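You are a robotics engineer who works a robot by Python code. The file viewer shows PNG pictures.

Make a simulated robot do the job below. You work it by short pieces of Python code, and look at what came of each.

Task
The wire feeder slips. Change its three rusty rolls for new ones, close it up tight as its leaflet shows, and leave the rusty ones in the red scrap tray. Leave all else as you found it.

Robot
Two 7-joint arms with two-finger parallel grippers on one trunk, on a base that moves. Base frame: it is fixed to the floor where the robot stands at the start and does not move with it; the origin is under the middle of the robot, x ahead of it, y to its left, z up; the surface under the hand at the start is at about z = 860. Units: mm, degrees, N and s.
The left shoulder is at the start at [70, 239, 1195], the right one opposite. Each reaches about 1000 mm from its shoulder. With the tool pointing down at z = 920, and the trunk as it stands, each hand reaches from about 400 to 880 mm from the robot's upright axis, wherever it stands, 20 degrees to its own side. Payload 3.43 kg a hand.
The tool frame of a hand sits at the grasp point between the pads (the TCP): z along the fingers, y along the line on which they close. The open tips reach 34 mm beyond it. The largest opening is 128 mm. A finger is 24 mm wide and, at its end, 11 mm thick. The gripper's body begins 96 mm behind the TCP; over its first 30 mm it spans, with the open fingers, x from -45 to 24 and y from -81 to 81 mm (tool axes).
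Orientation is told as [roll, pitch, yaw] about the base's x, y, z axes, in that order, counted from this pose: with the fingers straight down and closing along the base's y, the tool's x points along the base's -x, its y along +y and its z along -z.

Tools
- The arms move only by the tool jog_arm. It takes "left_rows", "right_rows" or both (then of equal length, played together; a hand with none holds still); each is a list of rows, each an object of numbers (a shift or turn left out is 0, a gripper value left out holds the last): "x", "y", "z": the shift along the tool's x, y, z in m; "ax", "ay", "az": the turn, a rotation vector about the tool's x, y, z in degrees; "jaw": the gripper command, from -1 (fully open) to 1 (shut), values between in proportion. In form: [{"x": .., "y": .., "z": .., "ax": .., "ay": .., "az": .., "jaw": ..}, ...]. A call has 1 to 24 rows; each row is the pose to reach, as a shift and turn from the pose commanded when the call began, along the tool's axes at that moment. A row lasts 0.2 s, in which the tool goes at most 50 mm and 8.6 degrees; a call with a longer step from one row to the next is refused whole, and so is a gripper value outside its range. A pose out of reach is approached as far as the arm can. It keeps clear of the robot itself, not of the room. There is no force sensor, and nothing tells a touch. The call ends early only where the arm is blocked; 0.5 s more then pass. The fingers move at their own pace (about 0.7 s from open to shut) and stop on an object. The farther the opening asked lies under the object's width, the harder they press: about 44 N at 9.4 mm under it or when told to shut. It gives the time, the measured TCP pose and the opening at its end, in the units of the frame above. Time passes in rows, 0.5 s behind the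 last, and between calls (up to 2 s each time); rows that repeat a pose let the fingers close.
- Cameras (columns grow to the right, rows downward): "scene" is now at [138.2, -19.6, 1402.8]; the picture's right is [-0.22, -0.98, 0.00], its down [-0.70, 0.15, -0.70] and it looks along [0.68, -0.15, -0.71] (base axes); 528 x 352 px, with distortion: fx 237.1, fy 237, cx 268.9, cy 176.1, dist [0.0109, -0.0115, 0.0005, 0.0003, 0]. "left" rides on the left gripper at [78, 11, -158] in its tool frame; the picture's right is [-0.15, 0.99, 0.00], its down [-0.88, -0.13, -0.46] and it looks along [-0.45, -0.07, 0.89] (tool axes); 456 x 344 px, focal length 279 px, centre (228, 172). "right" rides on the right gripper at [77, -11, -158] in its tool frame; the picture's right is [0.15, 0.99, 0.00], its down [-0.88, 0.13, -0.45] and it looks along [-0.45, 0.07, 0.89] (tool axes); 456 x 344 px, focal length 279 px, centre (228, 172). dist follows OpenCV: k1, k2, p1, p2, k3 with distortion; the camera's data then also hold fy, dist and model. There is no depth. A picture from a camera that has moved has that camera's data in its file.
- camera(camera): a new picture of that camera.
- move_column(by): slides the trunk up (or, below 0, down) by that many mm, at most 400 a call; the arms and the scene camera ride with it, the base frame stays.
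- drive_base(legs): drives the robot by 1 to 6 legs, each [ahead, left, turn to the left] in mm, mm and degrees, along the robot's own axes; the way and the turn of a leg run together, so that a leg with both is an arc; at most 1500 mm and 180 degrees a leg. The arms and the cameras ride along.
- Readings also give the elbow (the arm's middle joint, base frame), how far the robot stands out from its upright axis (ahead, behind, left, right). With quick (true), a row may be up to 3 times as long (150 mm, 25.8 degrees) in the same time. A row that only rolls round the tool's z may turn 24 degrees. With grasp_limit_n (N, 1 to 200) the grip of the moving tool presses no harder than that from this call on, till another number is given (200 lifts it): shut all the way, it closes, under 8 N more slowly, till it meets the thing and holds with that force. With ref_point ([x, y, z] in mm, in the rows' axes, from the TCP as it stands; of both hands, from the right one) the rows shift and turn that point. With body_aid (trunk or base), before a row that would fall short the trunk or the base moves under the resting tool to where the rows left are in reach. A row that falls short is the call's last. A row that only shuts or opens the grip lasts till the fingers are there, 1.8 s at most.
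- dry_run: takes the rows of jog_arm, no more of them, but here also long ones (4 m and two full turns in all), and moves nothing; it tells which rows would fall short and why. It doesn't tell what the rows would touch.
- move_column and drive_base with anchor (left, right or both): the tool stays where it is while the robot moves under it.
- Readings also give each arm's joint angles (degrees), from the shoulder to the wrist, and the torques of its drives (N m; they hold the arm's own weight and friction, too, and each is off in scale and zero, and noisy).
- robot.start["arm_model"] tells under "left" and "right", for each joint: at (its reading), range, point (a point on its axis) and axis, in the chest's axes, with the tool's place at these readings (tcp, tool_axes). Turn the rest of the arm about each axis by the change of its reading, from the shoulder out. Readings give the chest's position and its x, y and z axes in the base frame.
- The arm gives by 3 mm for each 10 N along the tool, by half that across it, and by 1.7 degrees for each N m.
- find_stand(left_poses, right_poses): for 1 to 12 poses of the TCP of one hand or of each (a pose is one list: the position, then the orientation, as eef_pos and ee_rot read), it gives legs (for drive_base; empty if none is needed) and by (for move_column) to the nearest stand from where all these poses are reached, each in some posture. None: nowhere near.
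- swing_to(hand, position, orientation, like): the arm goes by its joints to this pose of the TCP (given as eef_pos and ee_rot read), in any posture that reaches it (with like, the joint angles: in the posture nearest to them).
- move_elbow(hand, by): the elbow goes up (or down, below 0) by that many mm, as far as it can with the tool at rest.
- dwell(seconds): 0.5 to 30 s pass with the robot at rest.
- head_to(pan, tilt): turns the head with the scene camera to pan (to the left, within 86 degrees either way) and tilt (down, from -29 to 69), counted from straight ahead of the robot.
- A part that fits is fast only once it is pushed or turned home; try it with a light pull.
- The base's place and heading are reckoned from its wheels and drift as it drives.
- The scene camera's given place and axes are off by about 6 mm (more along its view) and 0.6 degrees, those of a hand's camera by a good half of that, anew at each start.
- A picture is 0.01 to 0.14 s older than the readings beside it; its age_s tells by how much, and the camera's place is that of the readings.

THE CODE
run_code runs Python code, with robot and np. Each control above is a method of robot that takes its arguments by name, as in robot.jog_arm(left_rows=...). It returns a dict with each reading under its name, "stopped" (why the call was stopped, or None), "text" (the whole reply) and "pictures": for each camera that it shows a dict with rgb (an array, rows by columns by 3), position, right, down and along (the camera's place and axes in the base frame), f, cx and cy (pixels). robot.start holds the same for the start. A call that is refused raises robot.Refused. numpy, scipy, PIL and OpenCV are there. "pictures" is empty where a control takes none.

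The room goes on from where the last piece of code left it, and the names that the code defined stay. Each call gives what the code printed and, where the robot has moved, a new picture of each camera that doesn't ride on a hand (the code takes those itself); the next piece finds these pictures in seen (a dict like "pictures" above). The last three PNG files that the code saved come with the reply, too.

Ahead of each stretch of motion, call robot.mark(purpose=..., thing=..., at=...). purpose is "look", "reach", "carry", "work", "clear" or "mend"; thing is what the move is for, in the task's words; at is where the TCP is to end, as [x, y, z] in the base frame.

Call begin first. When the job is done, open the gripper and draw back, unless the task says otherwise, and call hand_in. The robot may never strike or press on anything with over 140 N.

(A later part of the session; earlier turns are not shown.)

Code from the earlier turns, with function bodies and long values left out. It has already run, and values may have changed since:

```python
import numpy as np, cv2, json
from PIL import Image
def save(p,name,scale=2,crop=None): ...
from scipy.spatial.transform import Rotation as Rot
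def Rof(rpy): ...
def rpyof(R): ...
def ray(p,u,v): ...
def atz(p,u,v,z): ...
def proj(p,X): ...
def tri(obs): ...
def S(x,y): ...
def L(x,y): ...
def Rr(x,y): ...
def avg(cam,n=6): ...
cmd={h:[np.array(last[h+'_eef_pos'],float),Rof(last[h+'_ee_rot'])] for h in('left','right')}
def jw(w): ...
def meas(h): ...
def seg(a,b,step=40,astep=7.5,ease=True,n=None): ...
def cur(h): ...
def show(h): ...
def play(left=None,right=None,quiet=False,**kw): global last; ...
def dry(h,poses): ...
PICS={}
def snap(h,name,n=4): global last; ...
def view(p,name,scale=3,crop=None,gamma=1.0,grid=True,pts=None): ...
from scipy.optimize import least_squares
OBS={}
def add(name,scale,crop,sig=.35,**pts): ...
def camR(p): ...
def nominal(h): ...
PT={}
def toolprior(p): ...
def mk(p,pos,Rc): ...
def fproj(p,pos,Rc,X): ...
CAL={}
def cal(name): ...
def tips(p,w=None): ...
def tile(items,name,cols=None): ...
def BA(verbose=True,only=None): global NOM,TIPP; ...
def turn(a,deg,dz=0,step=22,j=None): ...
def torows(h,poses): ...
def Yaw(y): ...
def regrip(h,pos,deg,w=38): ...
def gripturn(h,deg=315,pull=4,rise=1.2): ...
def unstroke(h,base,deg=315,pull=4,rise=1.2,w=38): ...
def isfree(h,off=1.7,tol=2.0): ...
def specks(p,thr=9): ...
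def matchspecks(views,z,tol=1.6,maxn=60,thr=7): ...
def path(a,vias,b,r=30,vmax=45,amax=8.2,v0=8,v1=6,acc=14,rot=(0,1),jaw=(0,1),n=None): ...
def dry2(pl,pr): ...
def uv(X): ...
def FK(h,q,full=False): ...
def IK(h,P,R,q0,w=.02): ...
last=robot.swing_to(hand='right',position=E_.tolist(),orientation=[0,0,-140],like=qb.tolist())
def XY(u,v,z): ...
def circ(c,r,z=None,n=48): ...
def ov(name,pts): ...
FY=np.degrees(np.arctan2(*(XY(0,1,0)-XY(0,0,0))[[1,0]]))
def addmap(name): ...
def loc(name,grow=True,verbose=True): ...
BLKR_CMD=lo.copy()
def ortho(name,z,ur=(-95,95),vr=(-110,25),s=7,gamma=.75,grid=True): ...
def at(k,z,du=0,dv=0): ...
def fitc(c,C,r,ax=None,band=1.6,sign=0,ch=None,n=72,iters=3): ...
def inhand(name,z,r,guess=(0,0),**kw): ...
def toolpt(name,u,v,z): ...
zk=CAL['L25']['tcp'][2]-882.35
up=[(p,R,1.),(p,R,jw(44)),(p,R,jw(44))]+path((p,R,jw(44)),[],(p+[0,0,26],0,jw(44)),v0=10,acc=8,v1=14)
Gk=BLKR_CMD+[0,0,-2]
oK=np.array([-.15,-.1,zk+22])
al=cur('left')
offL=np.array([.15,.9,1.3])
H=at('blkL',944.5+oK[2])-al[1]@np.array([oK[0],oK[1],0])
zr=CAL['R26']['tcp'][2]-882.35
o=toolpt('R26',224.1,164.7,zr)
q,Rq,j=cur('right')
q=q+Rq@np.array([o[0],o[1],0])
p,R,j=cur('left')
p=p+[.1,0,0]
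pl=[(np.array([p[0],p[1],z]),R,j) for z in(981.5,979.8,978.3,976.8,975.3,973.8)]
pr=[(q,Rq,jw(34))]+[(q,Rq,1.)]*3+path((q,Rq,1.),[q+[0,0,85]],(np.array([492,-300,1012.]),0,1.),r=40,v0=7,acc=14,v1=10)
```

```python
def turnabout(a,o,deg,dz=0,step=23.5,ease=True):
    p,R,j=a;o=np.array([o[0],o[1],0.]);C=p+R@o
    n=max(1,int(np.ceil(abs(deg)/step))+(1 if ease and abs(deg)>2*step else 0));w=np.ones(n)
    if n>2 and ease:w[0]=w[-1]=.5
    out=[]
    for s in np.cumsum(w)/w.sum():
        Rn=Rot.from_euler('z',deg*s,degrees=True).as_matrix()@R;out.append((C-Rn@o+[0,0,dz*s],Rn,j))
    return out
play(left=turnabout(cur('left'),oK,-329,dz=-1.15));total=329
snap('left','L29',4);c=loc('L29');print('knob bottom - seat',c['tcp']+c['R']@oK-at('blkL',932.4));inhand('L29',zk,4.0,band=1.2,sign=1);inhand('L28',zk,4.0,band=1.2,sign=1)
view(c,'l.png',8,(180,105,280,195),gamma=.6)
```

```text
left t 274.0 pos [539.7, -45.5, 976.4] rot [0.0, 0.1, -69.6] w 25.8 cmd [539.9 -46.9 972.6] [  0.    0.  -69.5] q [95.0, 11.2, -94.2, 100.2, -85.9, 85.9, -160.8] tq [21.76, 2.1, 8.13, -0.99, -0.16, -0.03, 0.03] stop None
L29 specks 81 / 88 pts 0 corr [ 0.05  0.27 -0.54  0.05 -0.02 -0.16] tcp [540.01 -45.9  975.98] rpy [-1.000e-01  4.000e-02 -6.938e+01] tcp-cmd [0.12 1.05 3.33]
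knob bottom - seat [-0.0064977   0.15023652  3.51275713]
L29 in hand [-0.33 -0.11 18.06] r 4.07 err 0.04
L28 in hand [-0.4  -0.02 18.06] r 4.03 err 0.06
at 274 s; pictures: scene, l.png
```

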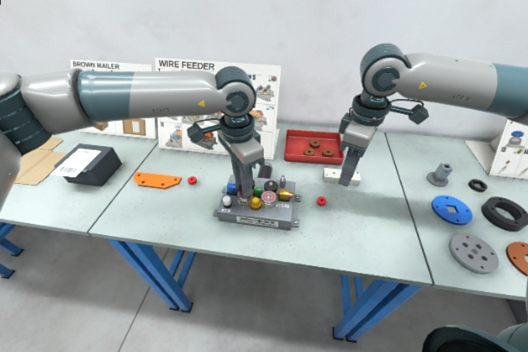

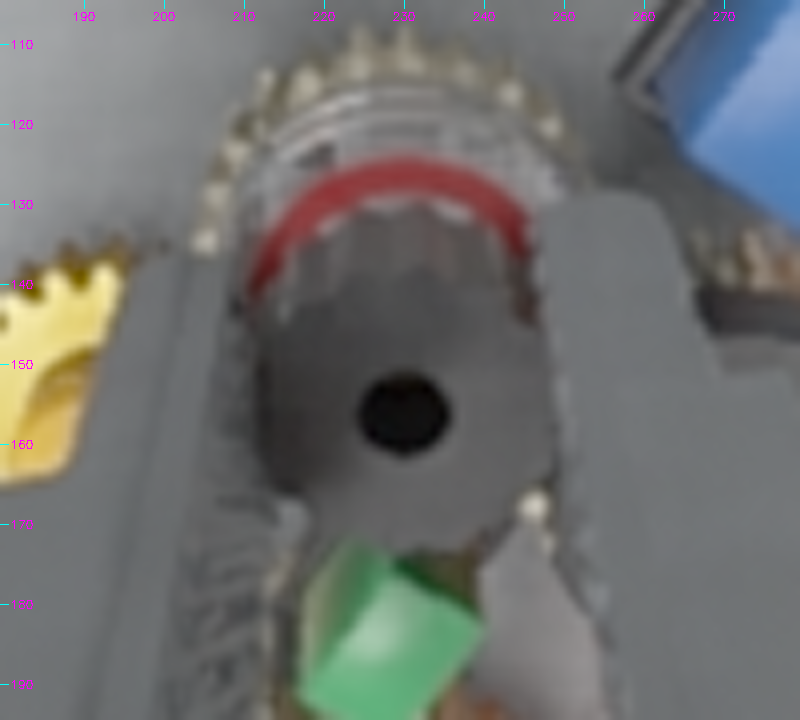

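```python
baseL=np.array([539.7,-47.1,972.7])
def instroke(h,base,total,back=329,deg=329):
    play(**{h:regrip(h,base+[0,0,(1440-total)/360*1.25],back)},quiet=True)
    p,R,j=cur(h);g=(p,R,1.)
    play(**{h:[g]*2+turn(g,-deg,dz=-deg/360*1.25,step=23.5)})
    lag=(last[h+'_ee_rot'][2]-rpyof(cmd[h][1])[2]+180)%360-180
    print('total',total+deg,'yaw lag',round(lag,1),'tq7',last[h+'_joint torques'][6]);return total+deg
for i in range(3):
    total=instroke('left',baseL,total)
    if last['stopped'] or abs(last['left_joint torques'][6])>.4:break
snap('left','L30',4);c=loc('L30');inhand('L30',c['tcp'][2]-954.8,4.0,band=1.2,sign=1);view(c,'l.png',8,(180,105,280,195),gamma=.6)
```

```text
left t 282.1 pos [539.5, -46.7, 977.4] rot [-0.1, 0.0, -69.3] w 25.5 cmd [539.7 -47.1 975.4] [  0.    0.  -69.5] q [94.7, 11.3, -93.9, 100.3, -86.1, 86.0, -160.5] tq [24.61, 2.12, 9.06, -1.82, -0.4, 0.25, 0.02] stop None
total 658 yaw lag 0.2 tq7 0.02
left t 290.2 pos [539.1, -45.7, 975.8] rot [0.0, 0.1, -69.3] w 24.4 cmd [539.7 -47.1 974.3] [  0.    0.  -69.5] q [95.3, 11.1, -94.1, 100.1, -85.6, 86.0, -160.6] tq [25.07, 2.71, 10.0, -1.68, -0.39, 0.05, -0.01] stop None
total 987 yaw lag 0.2 tq7 -0.01
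left t 298.4 pos [540.1, -45.6, 975.1] rot [0.1, 0.0, -69.3] w 25.7 cmd [539.7 -47.1 973.1] [  0.    0.  -69.5] q [95.1, 11.1, -94.1, 100.3, -86.0, 86.0, -160.5] tq [24.03, 2.49, 9.35, -2.08, -0.28, 0.13, -0.05] stop None
total 1316 yaw lag 0.2 tq7 -0.05
L30 specks 85 / 92 pts 0 corr [-0.04 -0.89 -0.37 -0.   -0.05  0.04] tcp [540.1  -46.6  974.32] rpy [  0.11   0.   -69.39] tcp-cmd [0.4  0.5  1.19]
L30 in hand [ 0.53  0.06 19.52] r 4.14 err 0.05
at 298 s; pictures: scene, l.png
```

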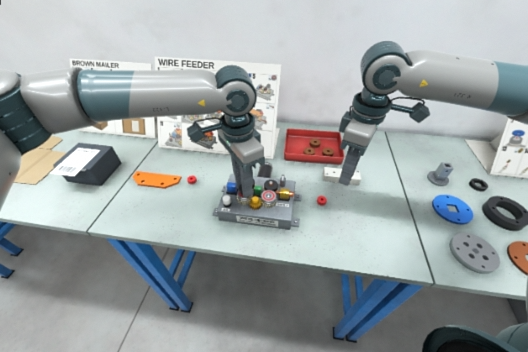

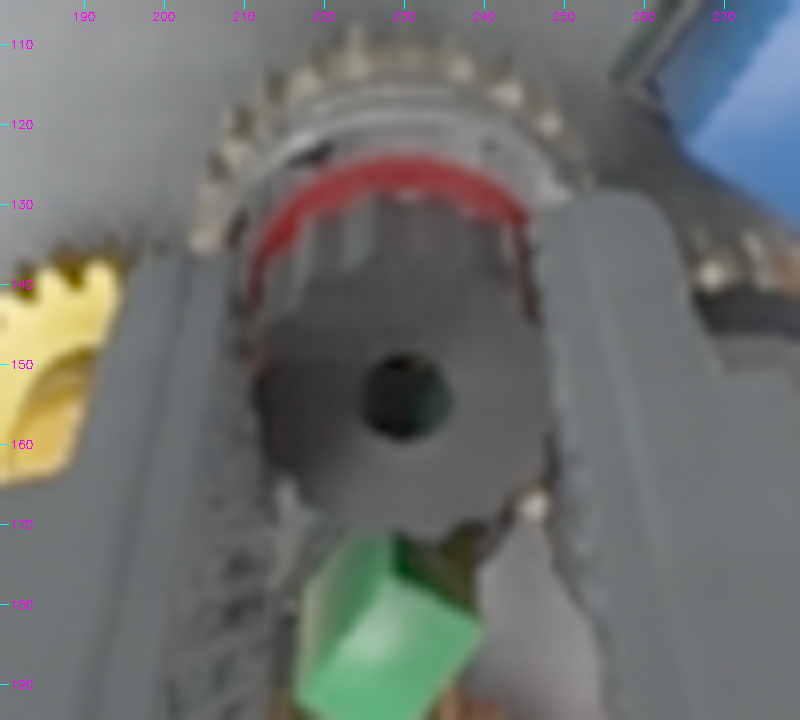

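```python
def state(h):
    lag=(last[h+'_ee_rot'][2]-rpyof(cmd[h][1])[2]+180)%360-180
    return round(lag,1),last[h+'_joint torques'][6],last[h+'_grip_width']
play(left=regrip('left',baseL+[0,0,.4],235),quiet=True)
p,R,j=cur('left');g=(p,R,1.)
play(left=[g]*2+turn(g,-70,dz=-.25),quiet=True);total+=70;print(total,state('left'))
snap('left','t0',3);k=0
while total<1520:
    play(left=turn(cur('left'),-15,dz=-.05,step=8),quiet=True);total+=15;s=state('left');print(total,s,last['stopped'])
    if abs(s[1])>.35 or last['stopped']:break
snap('left','t1',3)
tile([(PICS['t0'],8,(190,115,270,190),.6,None),(PICS['t1'],8,(190,115,270,190),.6,None)],'l.png')
```

```text
1386 (np.float64(0.0), -0.05, 26.2)
1401 (np.float64(0.3), 0.02, 26.2) None
1416 (np.float64(0.2), -0.04, 26.2) None
1431 (np.float64(0.3), -0.01, 26.2) None
1446 (np.float64(0.3), -0.11, 26.2) None
1461 (np.float64(0.7), -0.39, 26.2) None
at 308 s; pictures: scene, l.png
```

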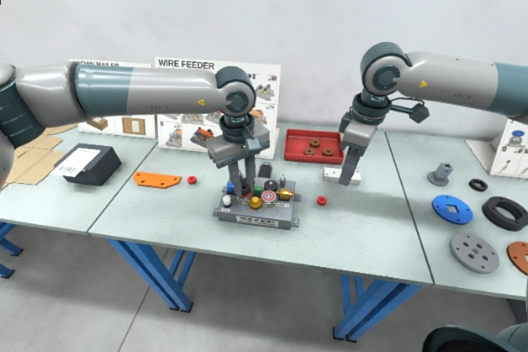

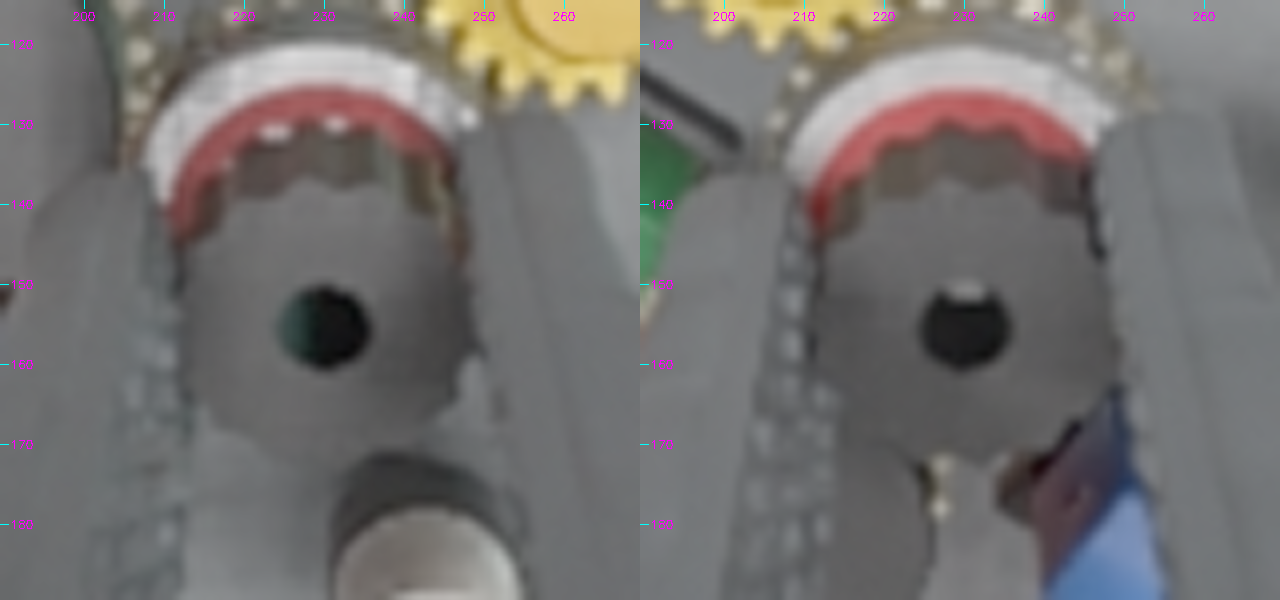

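```python
names=['t1']
for i in range(3):
    play(left=turn(cur('left'),-7),quiet=True);total+=7;s=state('left');print(total,s,last['stopped'])
    snap('left','t%d'%(i+2),3);names.append('t%d'%(i+2))
    if abs(s[1])>.9 or last['stopped']:break
tile([(PICS[n],8,(195,115,265,185),.6,None) for n in names],'l.png',2)
```

```text
1468 (np.float64(0.5), -0.19, 26.2) None
1475 (np.float64(0.4), -0.17, 25.5) None
1482 (np.float64(-0.1), -0.01, 24.9) None
at 311 s; pictures: scene, l.png
```

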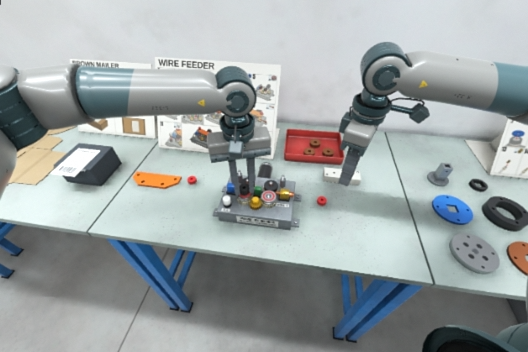

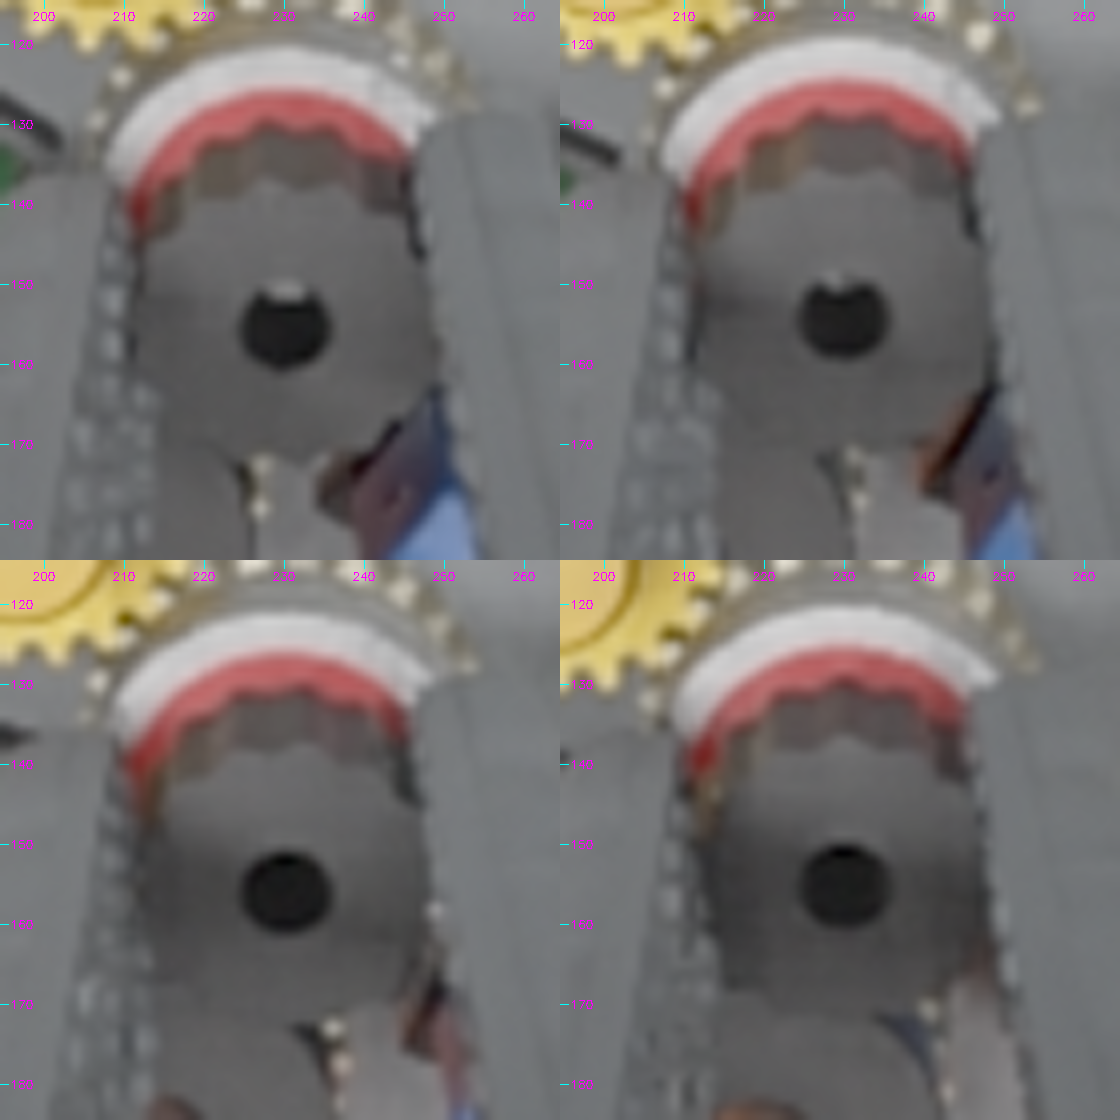

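```python
ims=[]
for n in['t0','t1','t2','t3','t4','L10']:
    if n not in CAL:loc(n,grow=False,verbose=False)
    ims.append(ortho(n,954.4,(-52,-12),(-86,-46),11,gamma=.55,grid=False))
    for a in range(0,360,30):
        cv2.circle(ims[-1],(int(220+11*15.5*np.cos(np.radians(a))),int(219-11*15.5*np.sin(np.radians(a)))),2,(0,255,0),-1)
Image.fromarray(np.vstack([np.hstack(ims[:3]),np.hstack(ims[3:])])).save('a.png')
```

```text
at 311 s; pictures: a.png
```

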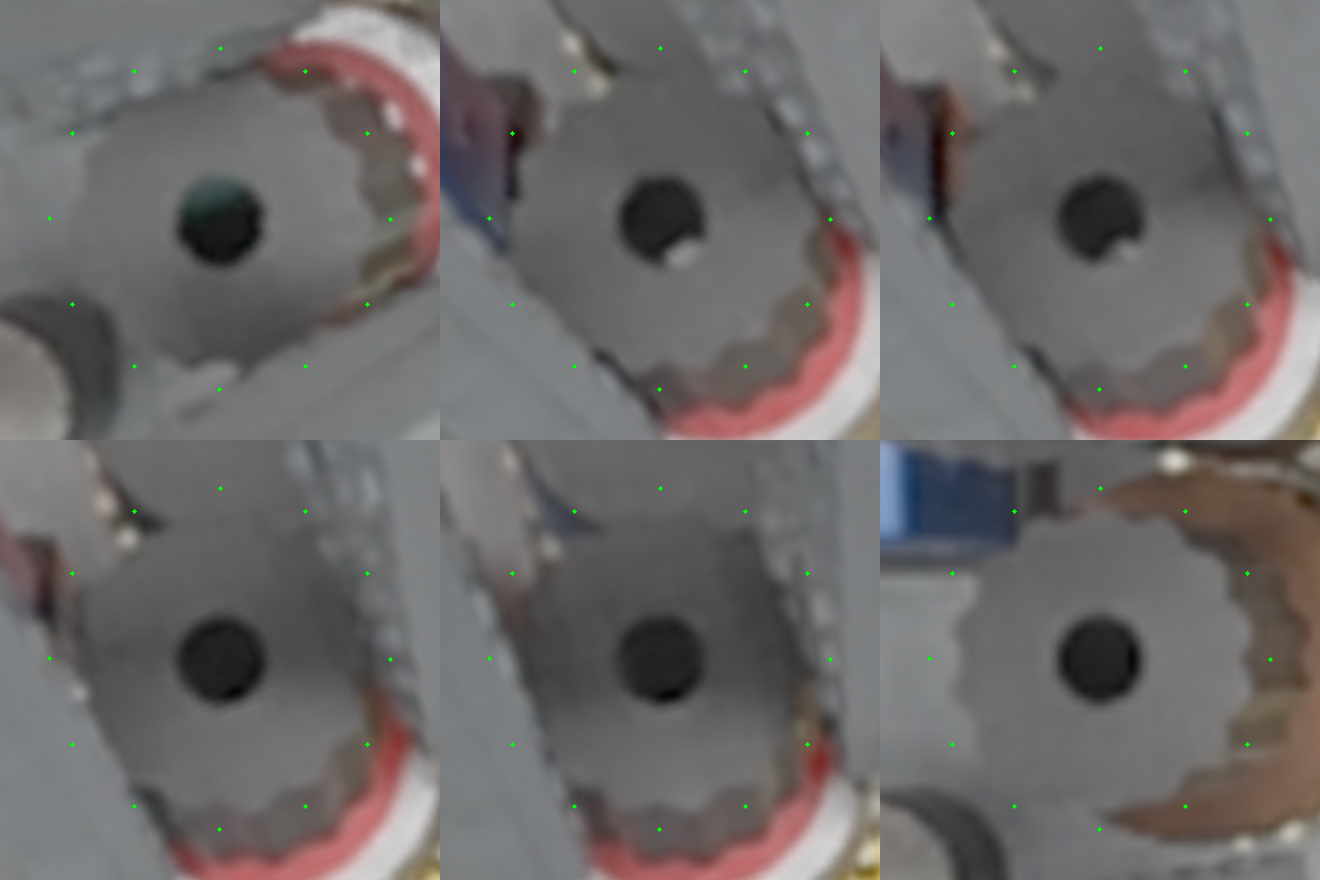

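```python
names=['t4']
for i in range(3):
    play(left=turn(cur('left'),-8),quiet=True);total+=8;s=state('left');print(total,s,last['stopped'])
    snap('left','t%d'%(i+5),3);names.append('t%d'%(i+5))
    if abs(s[1])>1.0 or last['stopped']:break
def phase(names,u,v,z,name='a.png'):
    ims=[]
    for n in names:
        if n not in CAL:loc(n,grow=False,verbose=False)
        ims.append(ortho(n,z,(u-20,u+20),(v-20,v+20),9,gamma=.55,grid=False))
        for a in range(0,360,10):
            cv2.circle(ims[-1],(int(180+9*15.5*np.cos(np.radians(a))),int(179-9*15.5*np.sin(np.radians(a)))),2 if a%30==0 else 1,(0,255,0),-1)
    Image.fromarray(np.hstack(ims)).save(name)
phase(names,-32,-66,954.4)
```

```text
1490 (np.float64(0.8), -0.46, 24.6) None
1498 (np.float64(1.3), -0.65, 24.5) None
1506 (np.float64(1.4), -0.72, 24.6) None
at 313 s; pictures: scene, a.png
```

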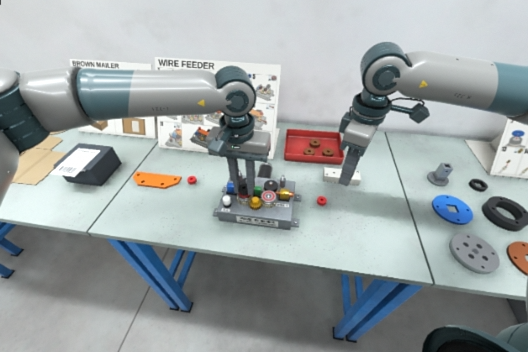

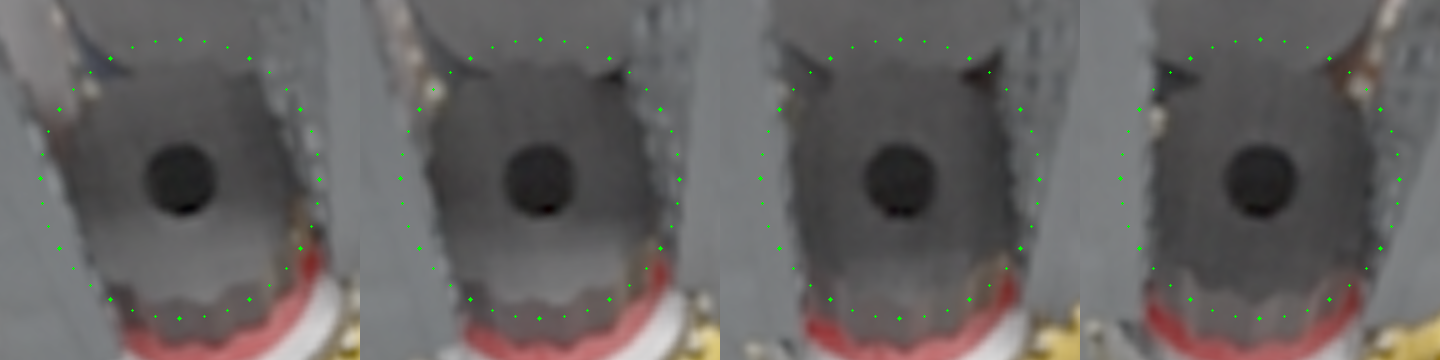

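```python
names=['t7']
for i in range(2):
    play(left=turn(cur('left'),-7),quiet=True);total+=7;s=state('left');print(total,s,last['stopped'])
    snap('left','t%d'%(i+8),3);names.append('t%d'%(i+8))
    if abs(s[1])>1.1 or last['stopped']:break
phase(names+['L10'],-32,-66,954.4)
```

```text
1513 (np.float64(1.6), -0.83, 24.3) None
1520 (np.float64(1.3), -0.69, 25.2) None
at 314 s; pictures: scene, a.png
```

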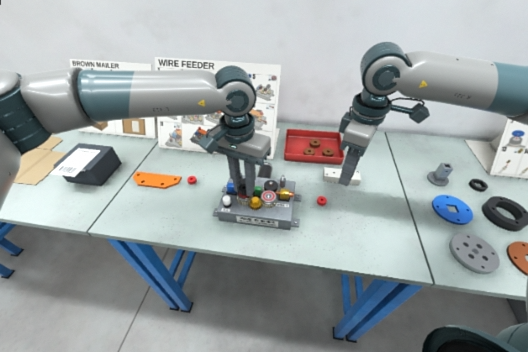

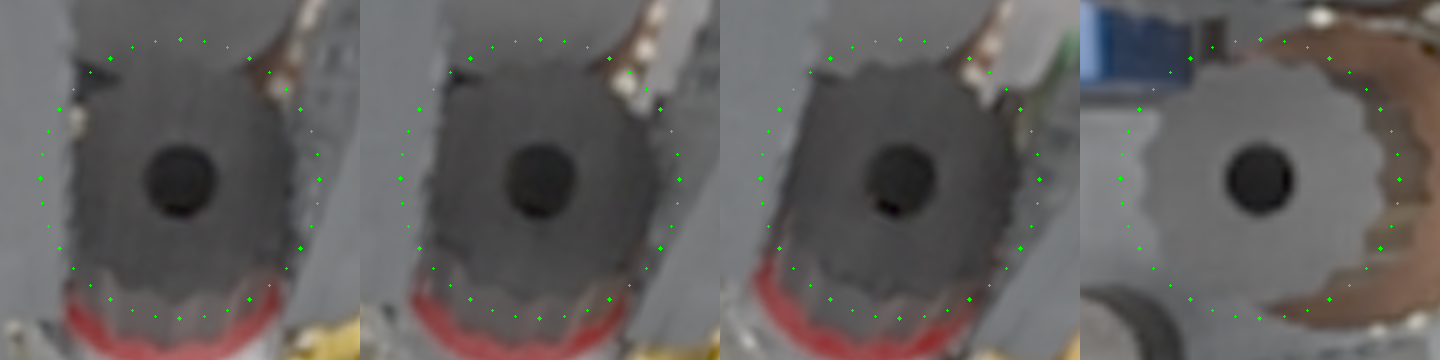

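```python
oM=toolpt('R27',225.2,163.9,zr);print(oM);oM[2]=zr+22
p,R,j=cur('left')
up=[(p,R,jw(40))]*2+path((p,R,jw(40)),[],(p+[0,0,22],0,jw(40)),v0=10,acc=8,v1=14)
Gp=np.array([711.4,216.5,925.]);offL=np.array([-.2,1.6,1.5])
dy=((FY+90)-rpyof(R)[2]+180)%360-180;print(dy)
pl=up+path(up[-1],[p+[0,0,48],Gp+[0,0,80]],(Gp-offL,dy,jw(66)),r=(22,60),v0=16,v1=5,acc=10,rot=(.04,.95),jaw=(.2,.8))
ar=cur('right');Rr_=Yaw(67);offR=np.array([.2,.5,-.1])
H=at('blkR',944.5+oM[2])-Rr_@np.array([oM[0],oM[1],0])
pr=[ar]*(len(up)+3)+path(ar,[H+[0,0,28]],(H-offR,Rr_,1.),r=30,v0=6,acc=8,v1=3,rot=(.25,.9))
print(len(pl),len(pr))
robot.mark(purpose='carry',thing='right black knob',at=at('blkR',977).round(1).tolist())
if dry2(pl,pr):
    play(left=pl,right=pr)
    snap('right','R28',6);c=loc('R28');view(c,'r.png',5,(130,60,360,260),gamma=.7,pts=ov('R28',[circ(PT[k],19.2,932.4) for k in('axL','axR','blkR')]+[PT['blkL'],circ(PT['blkL'],4)]))
    inhand('R28',zr,4.0,guess=oM[:2],band=1.2,sign=1)
    print('knob bottom - shaft',c['tcp']+c['R']@oM-at('blkR',940))
    snap('left','L31',6);c=loc('L31');view(c,'l.png',5,(130,20,360,240),gamma=.9)
```

```text
[-1.22555655 -0.06001232 17.48153385]
106.99955378206937
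20 18
every row is in reach
left t 320.0 pos [711.0, 214.6, 927.0] rot [-0.2, -0.2, 68.4] w 65.9 cmd [711.6 214.9 923.5] [ 0.   0.  68.5] q [92.8, 31.3, -100.7, 78.4, -86.2, 81.1, -64.9] tq [26.42, -0.31, 8.81, -0.1, 0.05, 0.02, 0.03] stop None
right t 320.0 pos [515.5, -106.4, 984.5] rot [-0.1, 0.0, 67.0] w 24.2 cmd [ 515.9 -107.3  984.1] [ 0.  0. 67.] q [91.2, 32.2, -87.9, 117.4, -88.1, 91.9, -161.7] tq [25.05, 1.7, 7.99, -0.02, -0.09, -0.03, -0.03] stop None
R28 specks 80 / 80 pts 0 corr [ 0.48 -0.3  -0.04  0.04  0.   -0.09] tcp [ 515.69 -106.7   983.95] rpy [-8.000e-02  3.000e-02  6.704e+01] tcp-cmd [-0.17  0.65 -0.13]
R28 in hand [-1.48 -0.04 17.48] r 4.18 err 0.05
knob bottom - shaft [-0.32415559  0.10759207  4.46672124]
L31 specks 69 / 75 pts 0 corr [ 0.16 -0.13 -0.45  0.09  0.04 -0.  ] tcp [711.63 216.05 925.94] rpy [-3.200e-01 -5.000e-02  6.845e+01] tcp-cmd [0.03 1.15 2.44]
at 320 s; pictures: scene, r.png, l.png
```

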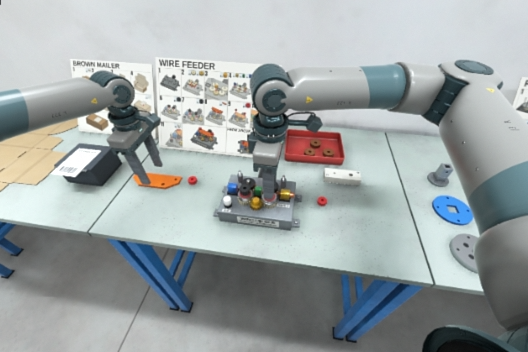

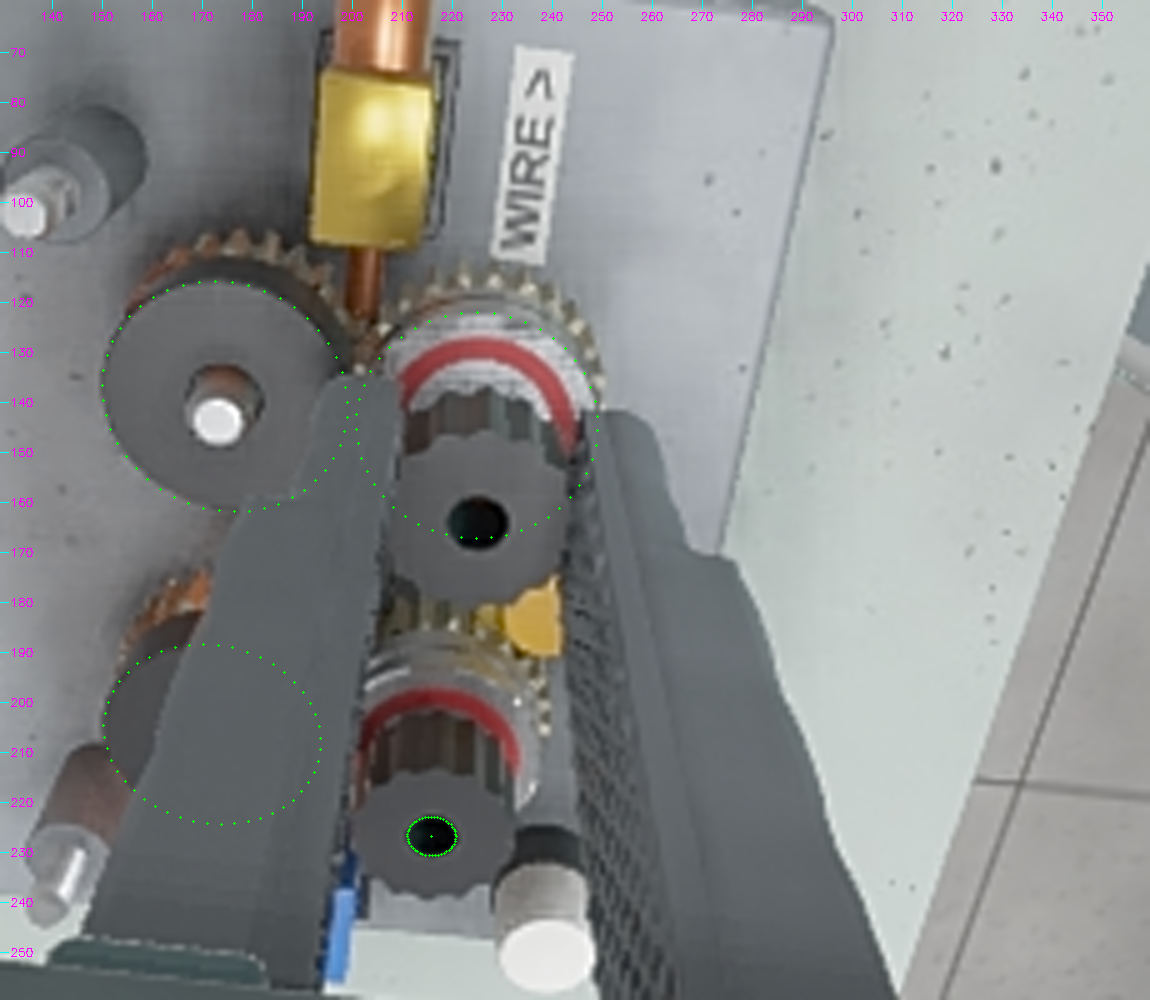

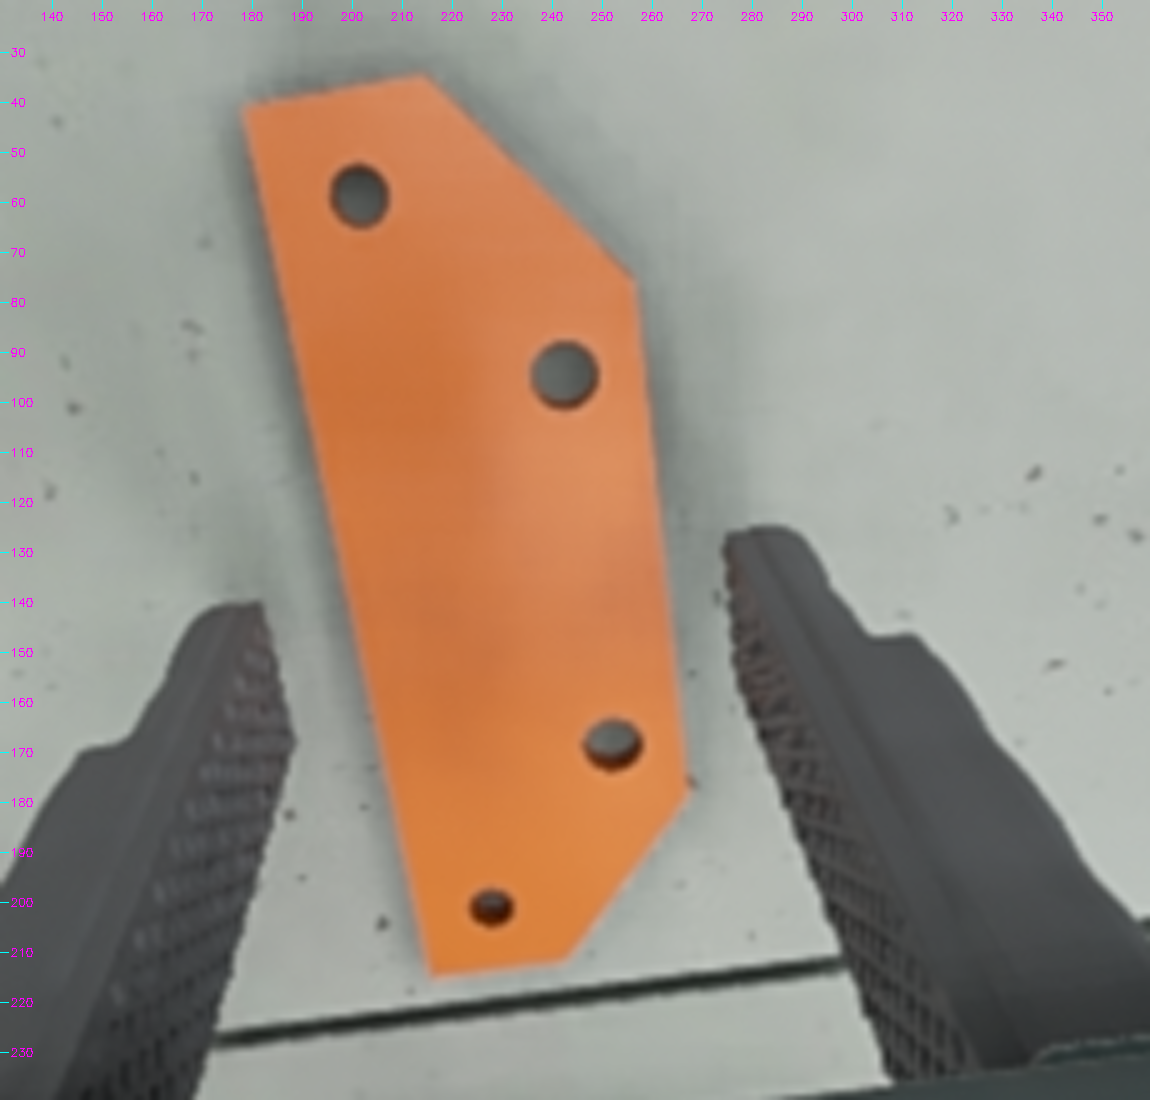

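```python
oM[0]=-1.4
p,R,j=cur('right');p=p+[.25,-.15,0]
robot.mark(purpose='work',thing='right black knob',at=at('blkR',973).round(1).tolist())
play(right=[(np.array([p[0],p[1],z]),R,j) for z in(982.3,980.5,979,977.5,976,974.6)])
snap('right','R29',4);c=loc('R29');print('knob bottom - seat',c['tcp']+c['R']@oM-at('blkR',932.4))
HOLES=np.array([[-61.9,0,4.5],[61.9,0,4.5],[-32,-26,5.4],[32,-26,5.4]])
def platefit(name,z,centre,head):
    c=cal(name);eu=np.array([np.cos(np.radians(head)),np.sin(np.radians(head)),0]);ev=np.cross([0,0,1],eu);px=[]
    for u,v,r in HOLES:
        C=np.array([centre[0],centre[1],z])+u*eu+(v+12.1)*ev
        C,rr,e=fitc(c,C,r,band=1.6,sign=1,ch=[1,0,0]);px.append(fproj(c,c['position'],camR(c),C[None])[0])
    px=np.array(px)
    def f(x):
        eu=np.array([np.cos(np.radians(x[3])),np.sin(np.radians(x[3])),0]);ev=np.cross([0,0,1],eu)
        return (fproj(c,c['position'],camR(c),x[:3]+HOLES[:,:1]*eu+(HOLES[:,1:2]+12.1)*ev)-px).ravel()
    s=least_squares(f,[centre[0],centre[1],z,head]);x=s.x
    print(name,'plate',x.round(2),'res',np.abs(s.fun).max().round(2),'in tool',(c['R'].T@(x[:3]-c['tcp'])).round(2),'yaw rel',((x[3]-rpyof(c['R'])[2]+90)%180-90).round(2));return x
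platefit('P1',961.4,CAL['P1']['tcp'],FY-90);platefit('P2',867.7,CAL['P2']['tcp'],FY-90)
xp=platefit('L31',867,[711.4,216.5],FY-90);platefit('L9',867,[711.4,216.5],FY-90)
```

```text
right t 321.3 pos [515.2, -106.7, 976.8] rot [-0.1, 0.0, 67.0] w 24.2 cmd [ 516.1 -107.5  974.6] [ 0.  0. 67.] q [90.5, 32.2, -88.2, 117.4, -88.9, 91.6, -161.8] tq [23.06, 0.55, 6.91, -0.66, -0.26, -0.28, -0.02] stop None
R29 specks 80 / 81 pts 0 corr [ 0.83 -0.32 -0.04  0.02  0.02  0.02] tcp [ 515.78 -107.    976.99] rpy [-4.000e-02  3.000e-02  6.705e+01] tcp-cmd [-0.33  0.5   2.39]
knob bottom - seat [-0.18991808 -0.01601855  5.10340523]
P1 plate [ 578.36  -95.45  962.69 -111.33] res 0.18 in tool [ 0.03 -0.15 28.71] yaw rel 0.13
P2 plate [ 711.14  216.48  868.85 -111.34] res 0.18 in tool [-0.15 -0.18 28.92] yaw rel 0.07
L31 plate [ 711.24  216.48  868.27 -111.3 ] res 0.07 in tool [-0.2   0.85 57.66] yaw rel 0.25
L9 plate [ 711.01  216.45  868.29 -111.23] res 0.06 in tool [ 82.77 -75.14 164.16] yaw rel 75.43
at 321 s; pictures: scene
```

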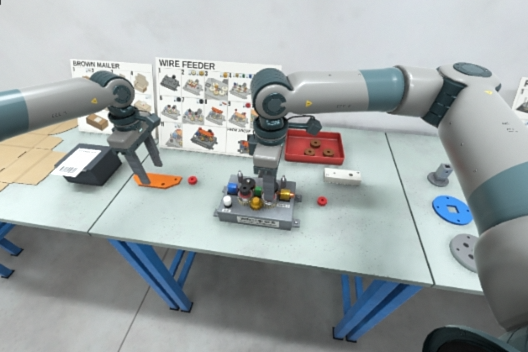

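```python
play(right=turnabout(cur('right'),oM,-329,dz=-1.15));total=329
snap('right','R30',4);c=loc('R30');o=inhand('R30',zr,4.0,guess=oM[:2],band=1.2,sign=1);h=(c['tcp']+c['R']@oM-at('blkR',932.4));print('knob bottom - seat',h)
baseR=np.array([516.6,-106.2,974.3])
if h[2]<4.5 and not last['stopped']:
    for i in range(3):
        total=instroke('right',baseR,total)
        if last['stopped'] or abs(last['right_joint torques'][6])>.4:break
    snap('right','R31',4);c=loc('R31');inhand('R31',c['tcp'][2]-954.8,4.0,band=1.2,sign=1);view(c,'r.png',8,(180,110,280,200),gamma=.6)
```

```text
right t 324.9 pos [516.8, -107.8, 974.2] rot [0.3, 0.0, 97.8] w 24.2 cmd [ 516.8 -107.6  973.4] [ 0.  0. 98.] q [92.3, 32.2, -91.4, 117.0, -88.3, 89.0, 167.0] tq [22.94, 1.08, 6.67, -1.26, -0.45, -0.28, 0.07] stop None
R30 specks 82 / 85 pts 0 corr [ 0.05  0.68  0.29  0.11 -0.08 -0.1 ] tcp [ 516.67 -107.21  975.71] rpy [ 1.900e-01 -5.000e-02  9.794e+01] tcp-cmd [-0.17  0.42  2.26]
R30 in hand [-1.450e+00  1.000e-02  1.748e+01] r 4.15 err 0.05
knob bottom - seat [-0.17935901 -0.0502909   3.8331171 ]
right t 333.1 pos [516.8, -107.6, 978.1] rot [0.3, 0.0, 98.0] w 25.9 cmd [ 516.6 -106.2  977. ] [ 0.  0. 98.] q [91.7, 32.0, -90.7, 117.1, -88.7, 89.5, 167.1] tq [23.94, 0.58, 7.77, -0.64, -0.32, -0.36, 0.1] stop None
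total 658 yaw lag 0.0 tq7 0.1
right t 341.3 pos [516.5, -105.6, 976.0] rot [-0.1, -0.1, 97.8] w 25.8 cmd [ 516.6 -106.2  975.9] [ 0.  0. 98.] q [91.8, 32.0, -90.6, 117.3, -88.8, 89.5, 167.5] tq [25.48, 1.86, 8.07, -0.34, -0.32, 0.35, 0.04] stop None
total 987 yaw lag -0.2 tq7 0.04
right t 349.4 pos [515.8, -106.3, 975.4] rot [0.1, -0.2, 98.1] w 24.5 cmd [ 516.6 -106.2  974.7] [ 0.  0. 98.] q [92.5, 32.0, -90.8, 117.2, -88.0, 89.3, 167.1] tq [24.92, 0.84, 8.44, -0.96, -0.23, -0.24, 0.06] stop None
total 1316 yaw lag 0.1 tq7 0.06
R31 specks 82 / 84 pts 0 corr [ 0.76  0.15 -0.76  0.06  0.01 -0.01] tcp [ 516.28 -105.58  974.88] rpy [-2.000e-02 -1.400e-01  9.814e+01] tcp-cmd [-0.32  0.62  0.15]
R31 in hand [ 0.14 -0.05 20.08] r 4.13 err 0.07
at 349 s; pictures: scene, r.png
```

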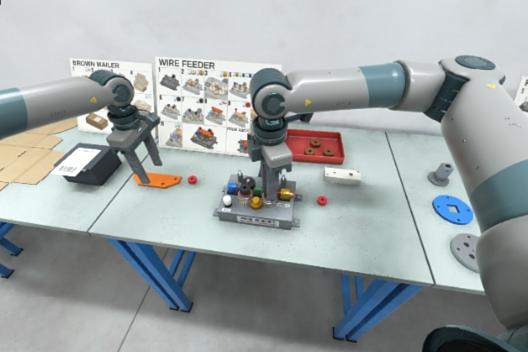

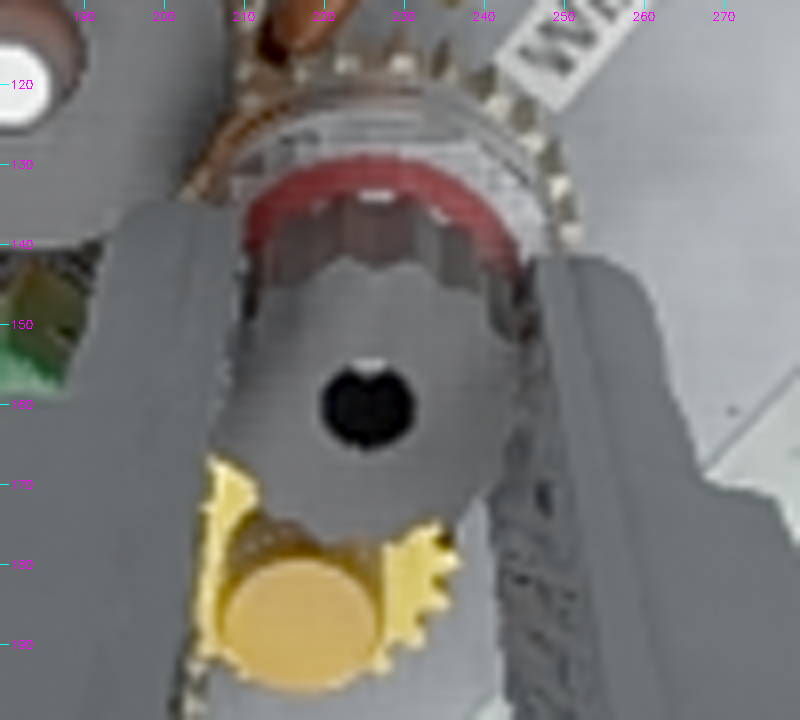

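```python
def finish(h,base,total,back=315,pre=1465,maxtot=1560):
    play(**{h:regrip(h,base+[0,0,(1440-total)/360*1.25],back)},quiet=True)
    p,R,j=cur(h);g=(p,R,1.);d=pre-total
    ps=[g]*2+turn(g,-(d-24),dz=-(1440-total)/360*1.25,step=22);ps+=turn(ps[-1],-24,step=12)
    play(**{h:ps},quiet=True);total=pre;s=state(h);print(total,s,last['stopped']);peak=abs(s[1]);wmin=s[2]
    while total<maxtot and not last['stopped']:
        play(**{h:turn(cur(h),-10,step=10)},quiet=True);total+=10;s=state(h);print(total,s,last['stopped'])
        wmin=min(wmin,s[2]);peak=max(peak,abs(s[1]))
        if peak>=.68 and (s[2]>wmin+.4 or abs(s[1])<peak-.1) or abs(s[1])>1.1:break
    return total
total=finish('right',baseR,total)
snap('right','R32',4);c=loc('R32');inhand('R32',c['tcp'][2]-954.4,4.0,band=1.2,sign=1);view(c,'r.png',8,(180,110,280,200),gamma=.6)
```

```text
1465 (np.float64(0.7), 0.6, 24.6) None
1475 (np.float64(1.2), 0.67, 24.6) None
1485 (np.float64(1.5), 0.97, 24.7) None
1495 (np.float64(1.3), 0.68, 25.6) None
R32 specks 96 / 96 pts 0 corr [ 0.17 -0.26  0.04  0.04 -0.01 -0.08] tcp [ 516.62 -105.74  973.85] rpy [-4.0000e-02  0.0000e+00 -1.2467e+02] tcp-cmd [ 0.02  0.46 -0.45]
R32 in hand [-1.000e-02 -9.000e-02  1.945e+01] r 4.17 err 0.05
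at 358 s; pictures: scene, r.png
```

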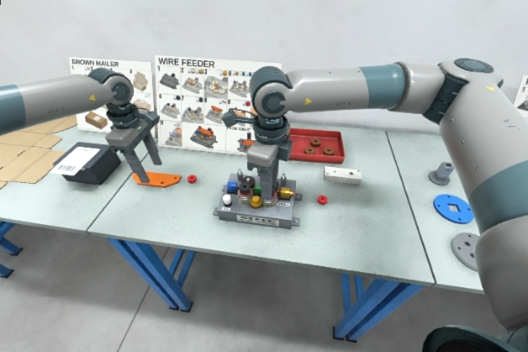

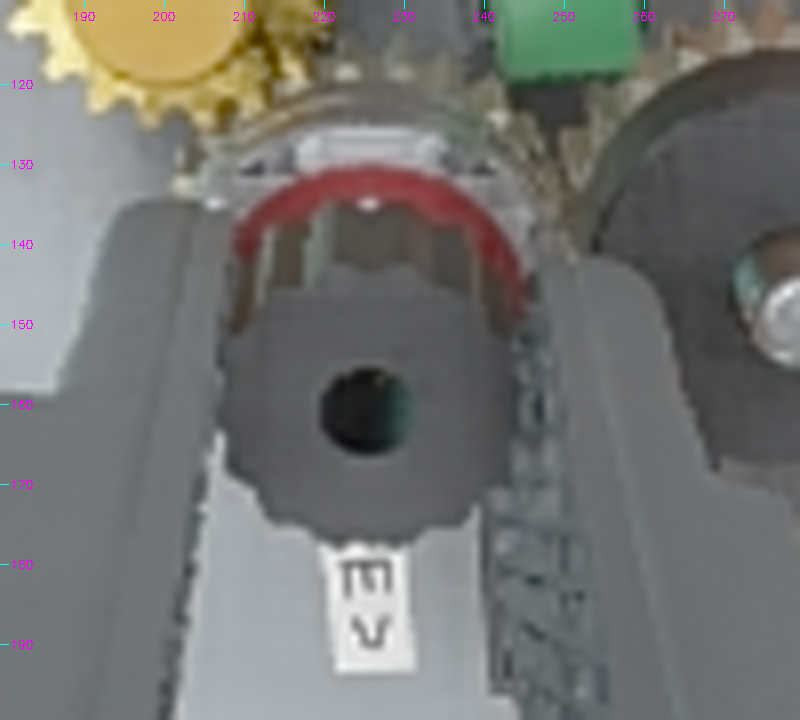

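```python
p,R,j=cur('right')
up=[(p,R,jw(40))]*2+path((p,R,jw(40)),[],(p+[0,0,22],0,jw(40)),v0=10,acc=8,v1=14)
Gr=np.array([515.2,-262.1,897.0]);offR=np.array([.1,.1,-.3])
pr=up+path(up[-1],[p+[0,0,44],Gr+[0,0,115]],(Gr-offR,96,jw(42)),r=(18,50),v0=16,v1=4,acc=8,rot=(.04,.92))
Gp=np.array([711.24,216.48,897.7]);offL=np.array([0,1.2,2.2])
al=cur('left');pl=[al]*4+path(al,[],(Gp-offL,Yaw(68.7),jw(62)),v0=5,acc=3,v1=2)
print(len(pl),len(pr))
robot.mark(purpose='reach',thing='orange plate of the wire feeder',at=Gp.round(1).tolist())
if dry2(pl,pr):
    play(left=pl,right=pr)
    snap('left','L32',6);c=loc('L32');xp=platefit('L32',868.3,[711.24,216.48],FY-90)
    snap('right','R33',6);c=loc('R33');view(c,'r.png',8,(180,110,280,200),gamma=.8)
```

```text
10 18
every row is in reach
left t 363.3 pos [710.9, 214.7, 898.4] rot [0.0, 0.0, 69.0] w 61.9 cmd [711.2 215.3 895.5] [ 0.   0.  68.7] q [91.3, 31.0, -102.2, 77.7, -86.6, 78.8, -64.7] tq [26.75, 0.56, 8.61, -0.98, 0.14, 0.07, 0.02] stop None
right t 363.3 pos [513.9, -262.0, 895.6] rot [0.0, 0.1, -30.1] w 41.7 cmd [ 515.1 -262.2  897.3] [  0.   0. -30.] q [82.4, 52.6, -90.7, 120.2, -97.5, 86.5, -82.1] tq [21.36, 3.6, 7.86, 1.09, -0.03, -0.09, 0.05] stop None
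L32 specks 74 / 77 pts 0 corr [-0.48  0.48 -0.02  0.09  0.03  0.03] tcp [711.11 216.11 897.9 ] rpy [-1.400e-01  4.000e-02  6.895e+01] tcp-cmd [-0.13  0.83  2.4 ]
L32 plate [ 711.24  216.48  868.22 -111.29] res 0.01 in tool [-0.41  0.08 29.67] yaw rel -0.24
R33 specks 86 / 90 pts 0 corr [0.77 0.38 0.45 0.01 0.   0.01] tcp [ 514.83 -261.78  896.48] rpy [ -0.06   0.12 -30.08] tcp-cmd [-0.27  0.42 -0.82]
at 363 s; pictures: scene, r.png
```

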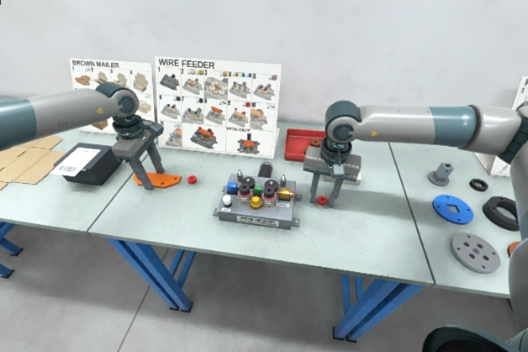

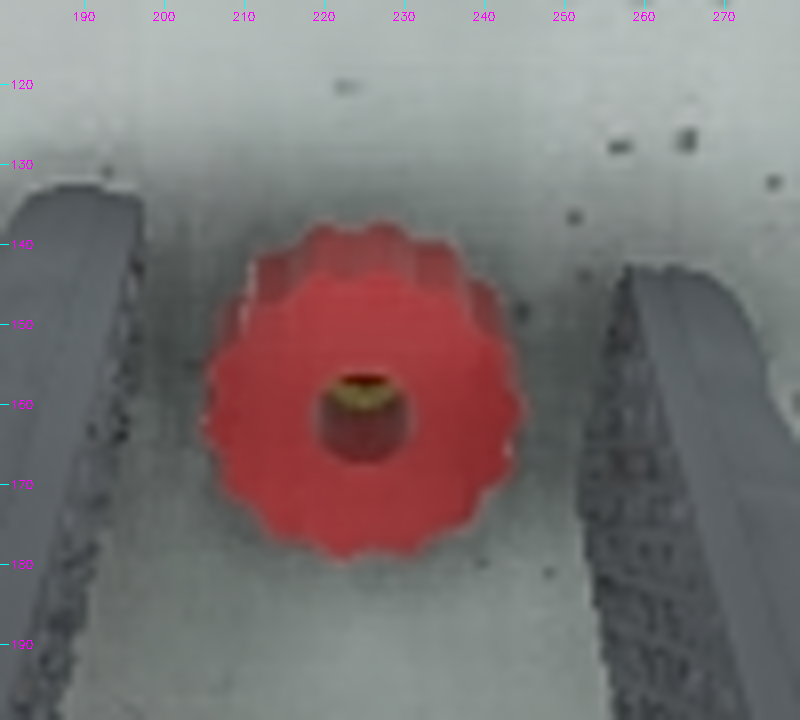

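```python
p,R,j=cur('left')
Gs=np.array([578.36,-95.45,0]);print(XY(0,-12.1,0))
Rl=Yaw(68.55);offL=np.array([.3,.5,1.5])
H=np.array([*XY(0,-12.1,0)[:2],951+37.7])-Rl@np.array([-.4,0,0])
pl=[(p,R,1.)]*4+path((p,R,1.),[p+[0,0,118],H+[0,0,28]],(H-offL,Rl,1.),r=(70,26),v0=6,v1=3,acc=11)
print(len(pl));dry('left',pl)
robot.mark(purpose='carry',thing='orange plate of the wire feeder',at=XY(0,-12.1,970.5).round(1).tolist())
play(left=pl,grasp_limit_n=16)
snap('left','L33',8);c=loc('L33');xp=platefit('L33',c['tcp'][2]-29.67,c['tcp'],FY-90)
print('target',XY(0,-12.1,0),FY-90,'uv',uv(xp[:3]))
view(c,'l.png',5,(130,10,360,240),gamma=.8,pts=proj(c,[PT['blkL'],PT['blkR']]))
```

```text
[578.37645096 -95.6216679    0.        ]
19
every row is in reach
left t 369.2 pos [577.3, -95.5, 988.5] rot [0.2, -0.1, 68.5] w 51.7 cmd [577.9 -96.5 987.2] [ 0.   0.  68.5] q [99.0, 3.6, -97.6, 86.8, -80.8, 83.6, -29.3] tq [25.54, 2.28, 9.43, -1.73, 0.13, -0.08, 0.06] stop None
L33 specks 47 / 52 pts 0 corr [ 0.18 -0.77  0.25  0.16  0.03  0.02] tcp [577.95 -94.92 989.11] rpy [-3.000e-02 -5.000e-02  6.846e+01] tcp-cmd [0.02 1.57 1.91]
L33 plate [ 578.    -94.56  960.01 -111.7 ] res 0.25 in tool [-0.32  0.1  29.1 ] yaw rel -0.15
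target [578.37645096 -95.6216679    0.        ] -111.50044621793066 uv [-8.00e-01 -1.28e+01  9.60e+02]
at 369 s; pictures: scene, l.png
```

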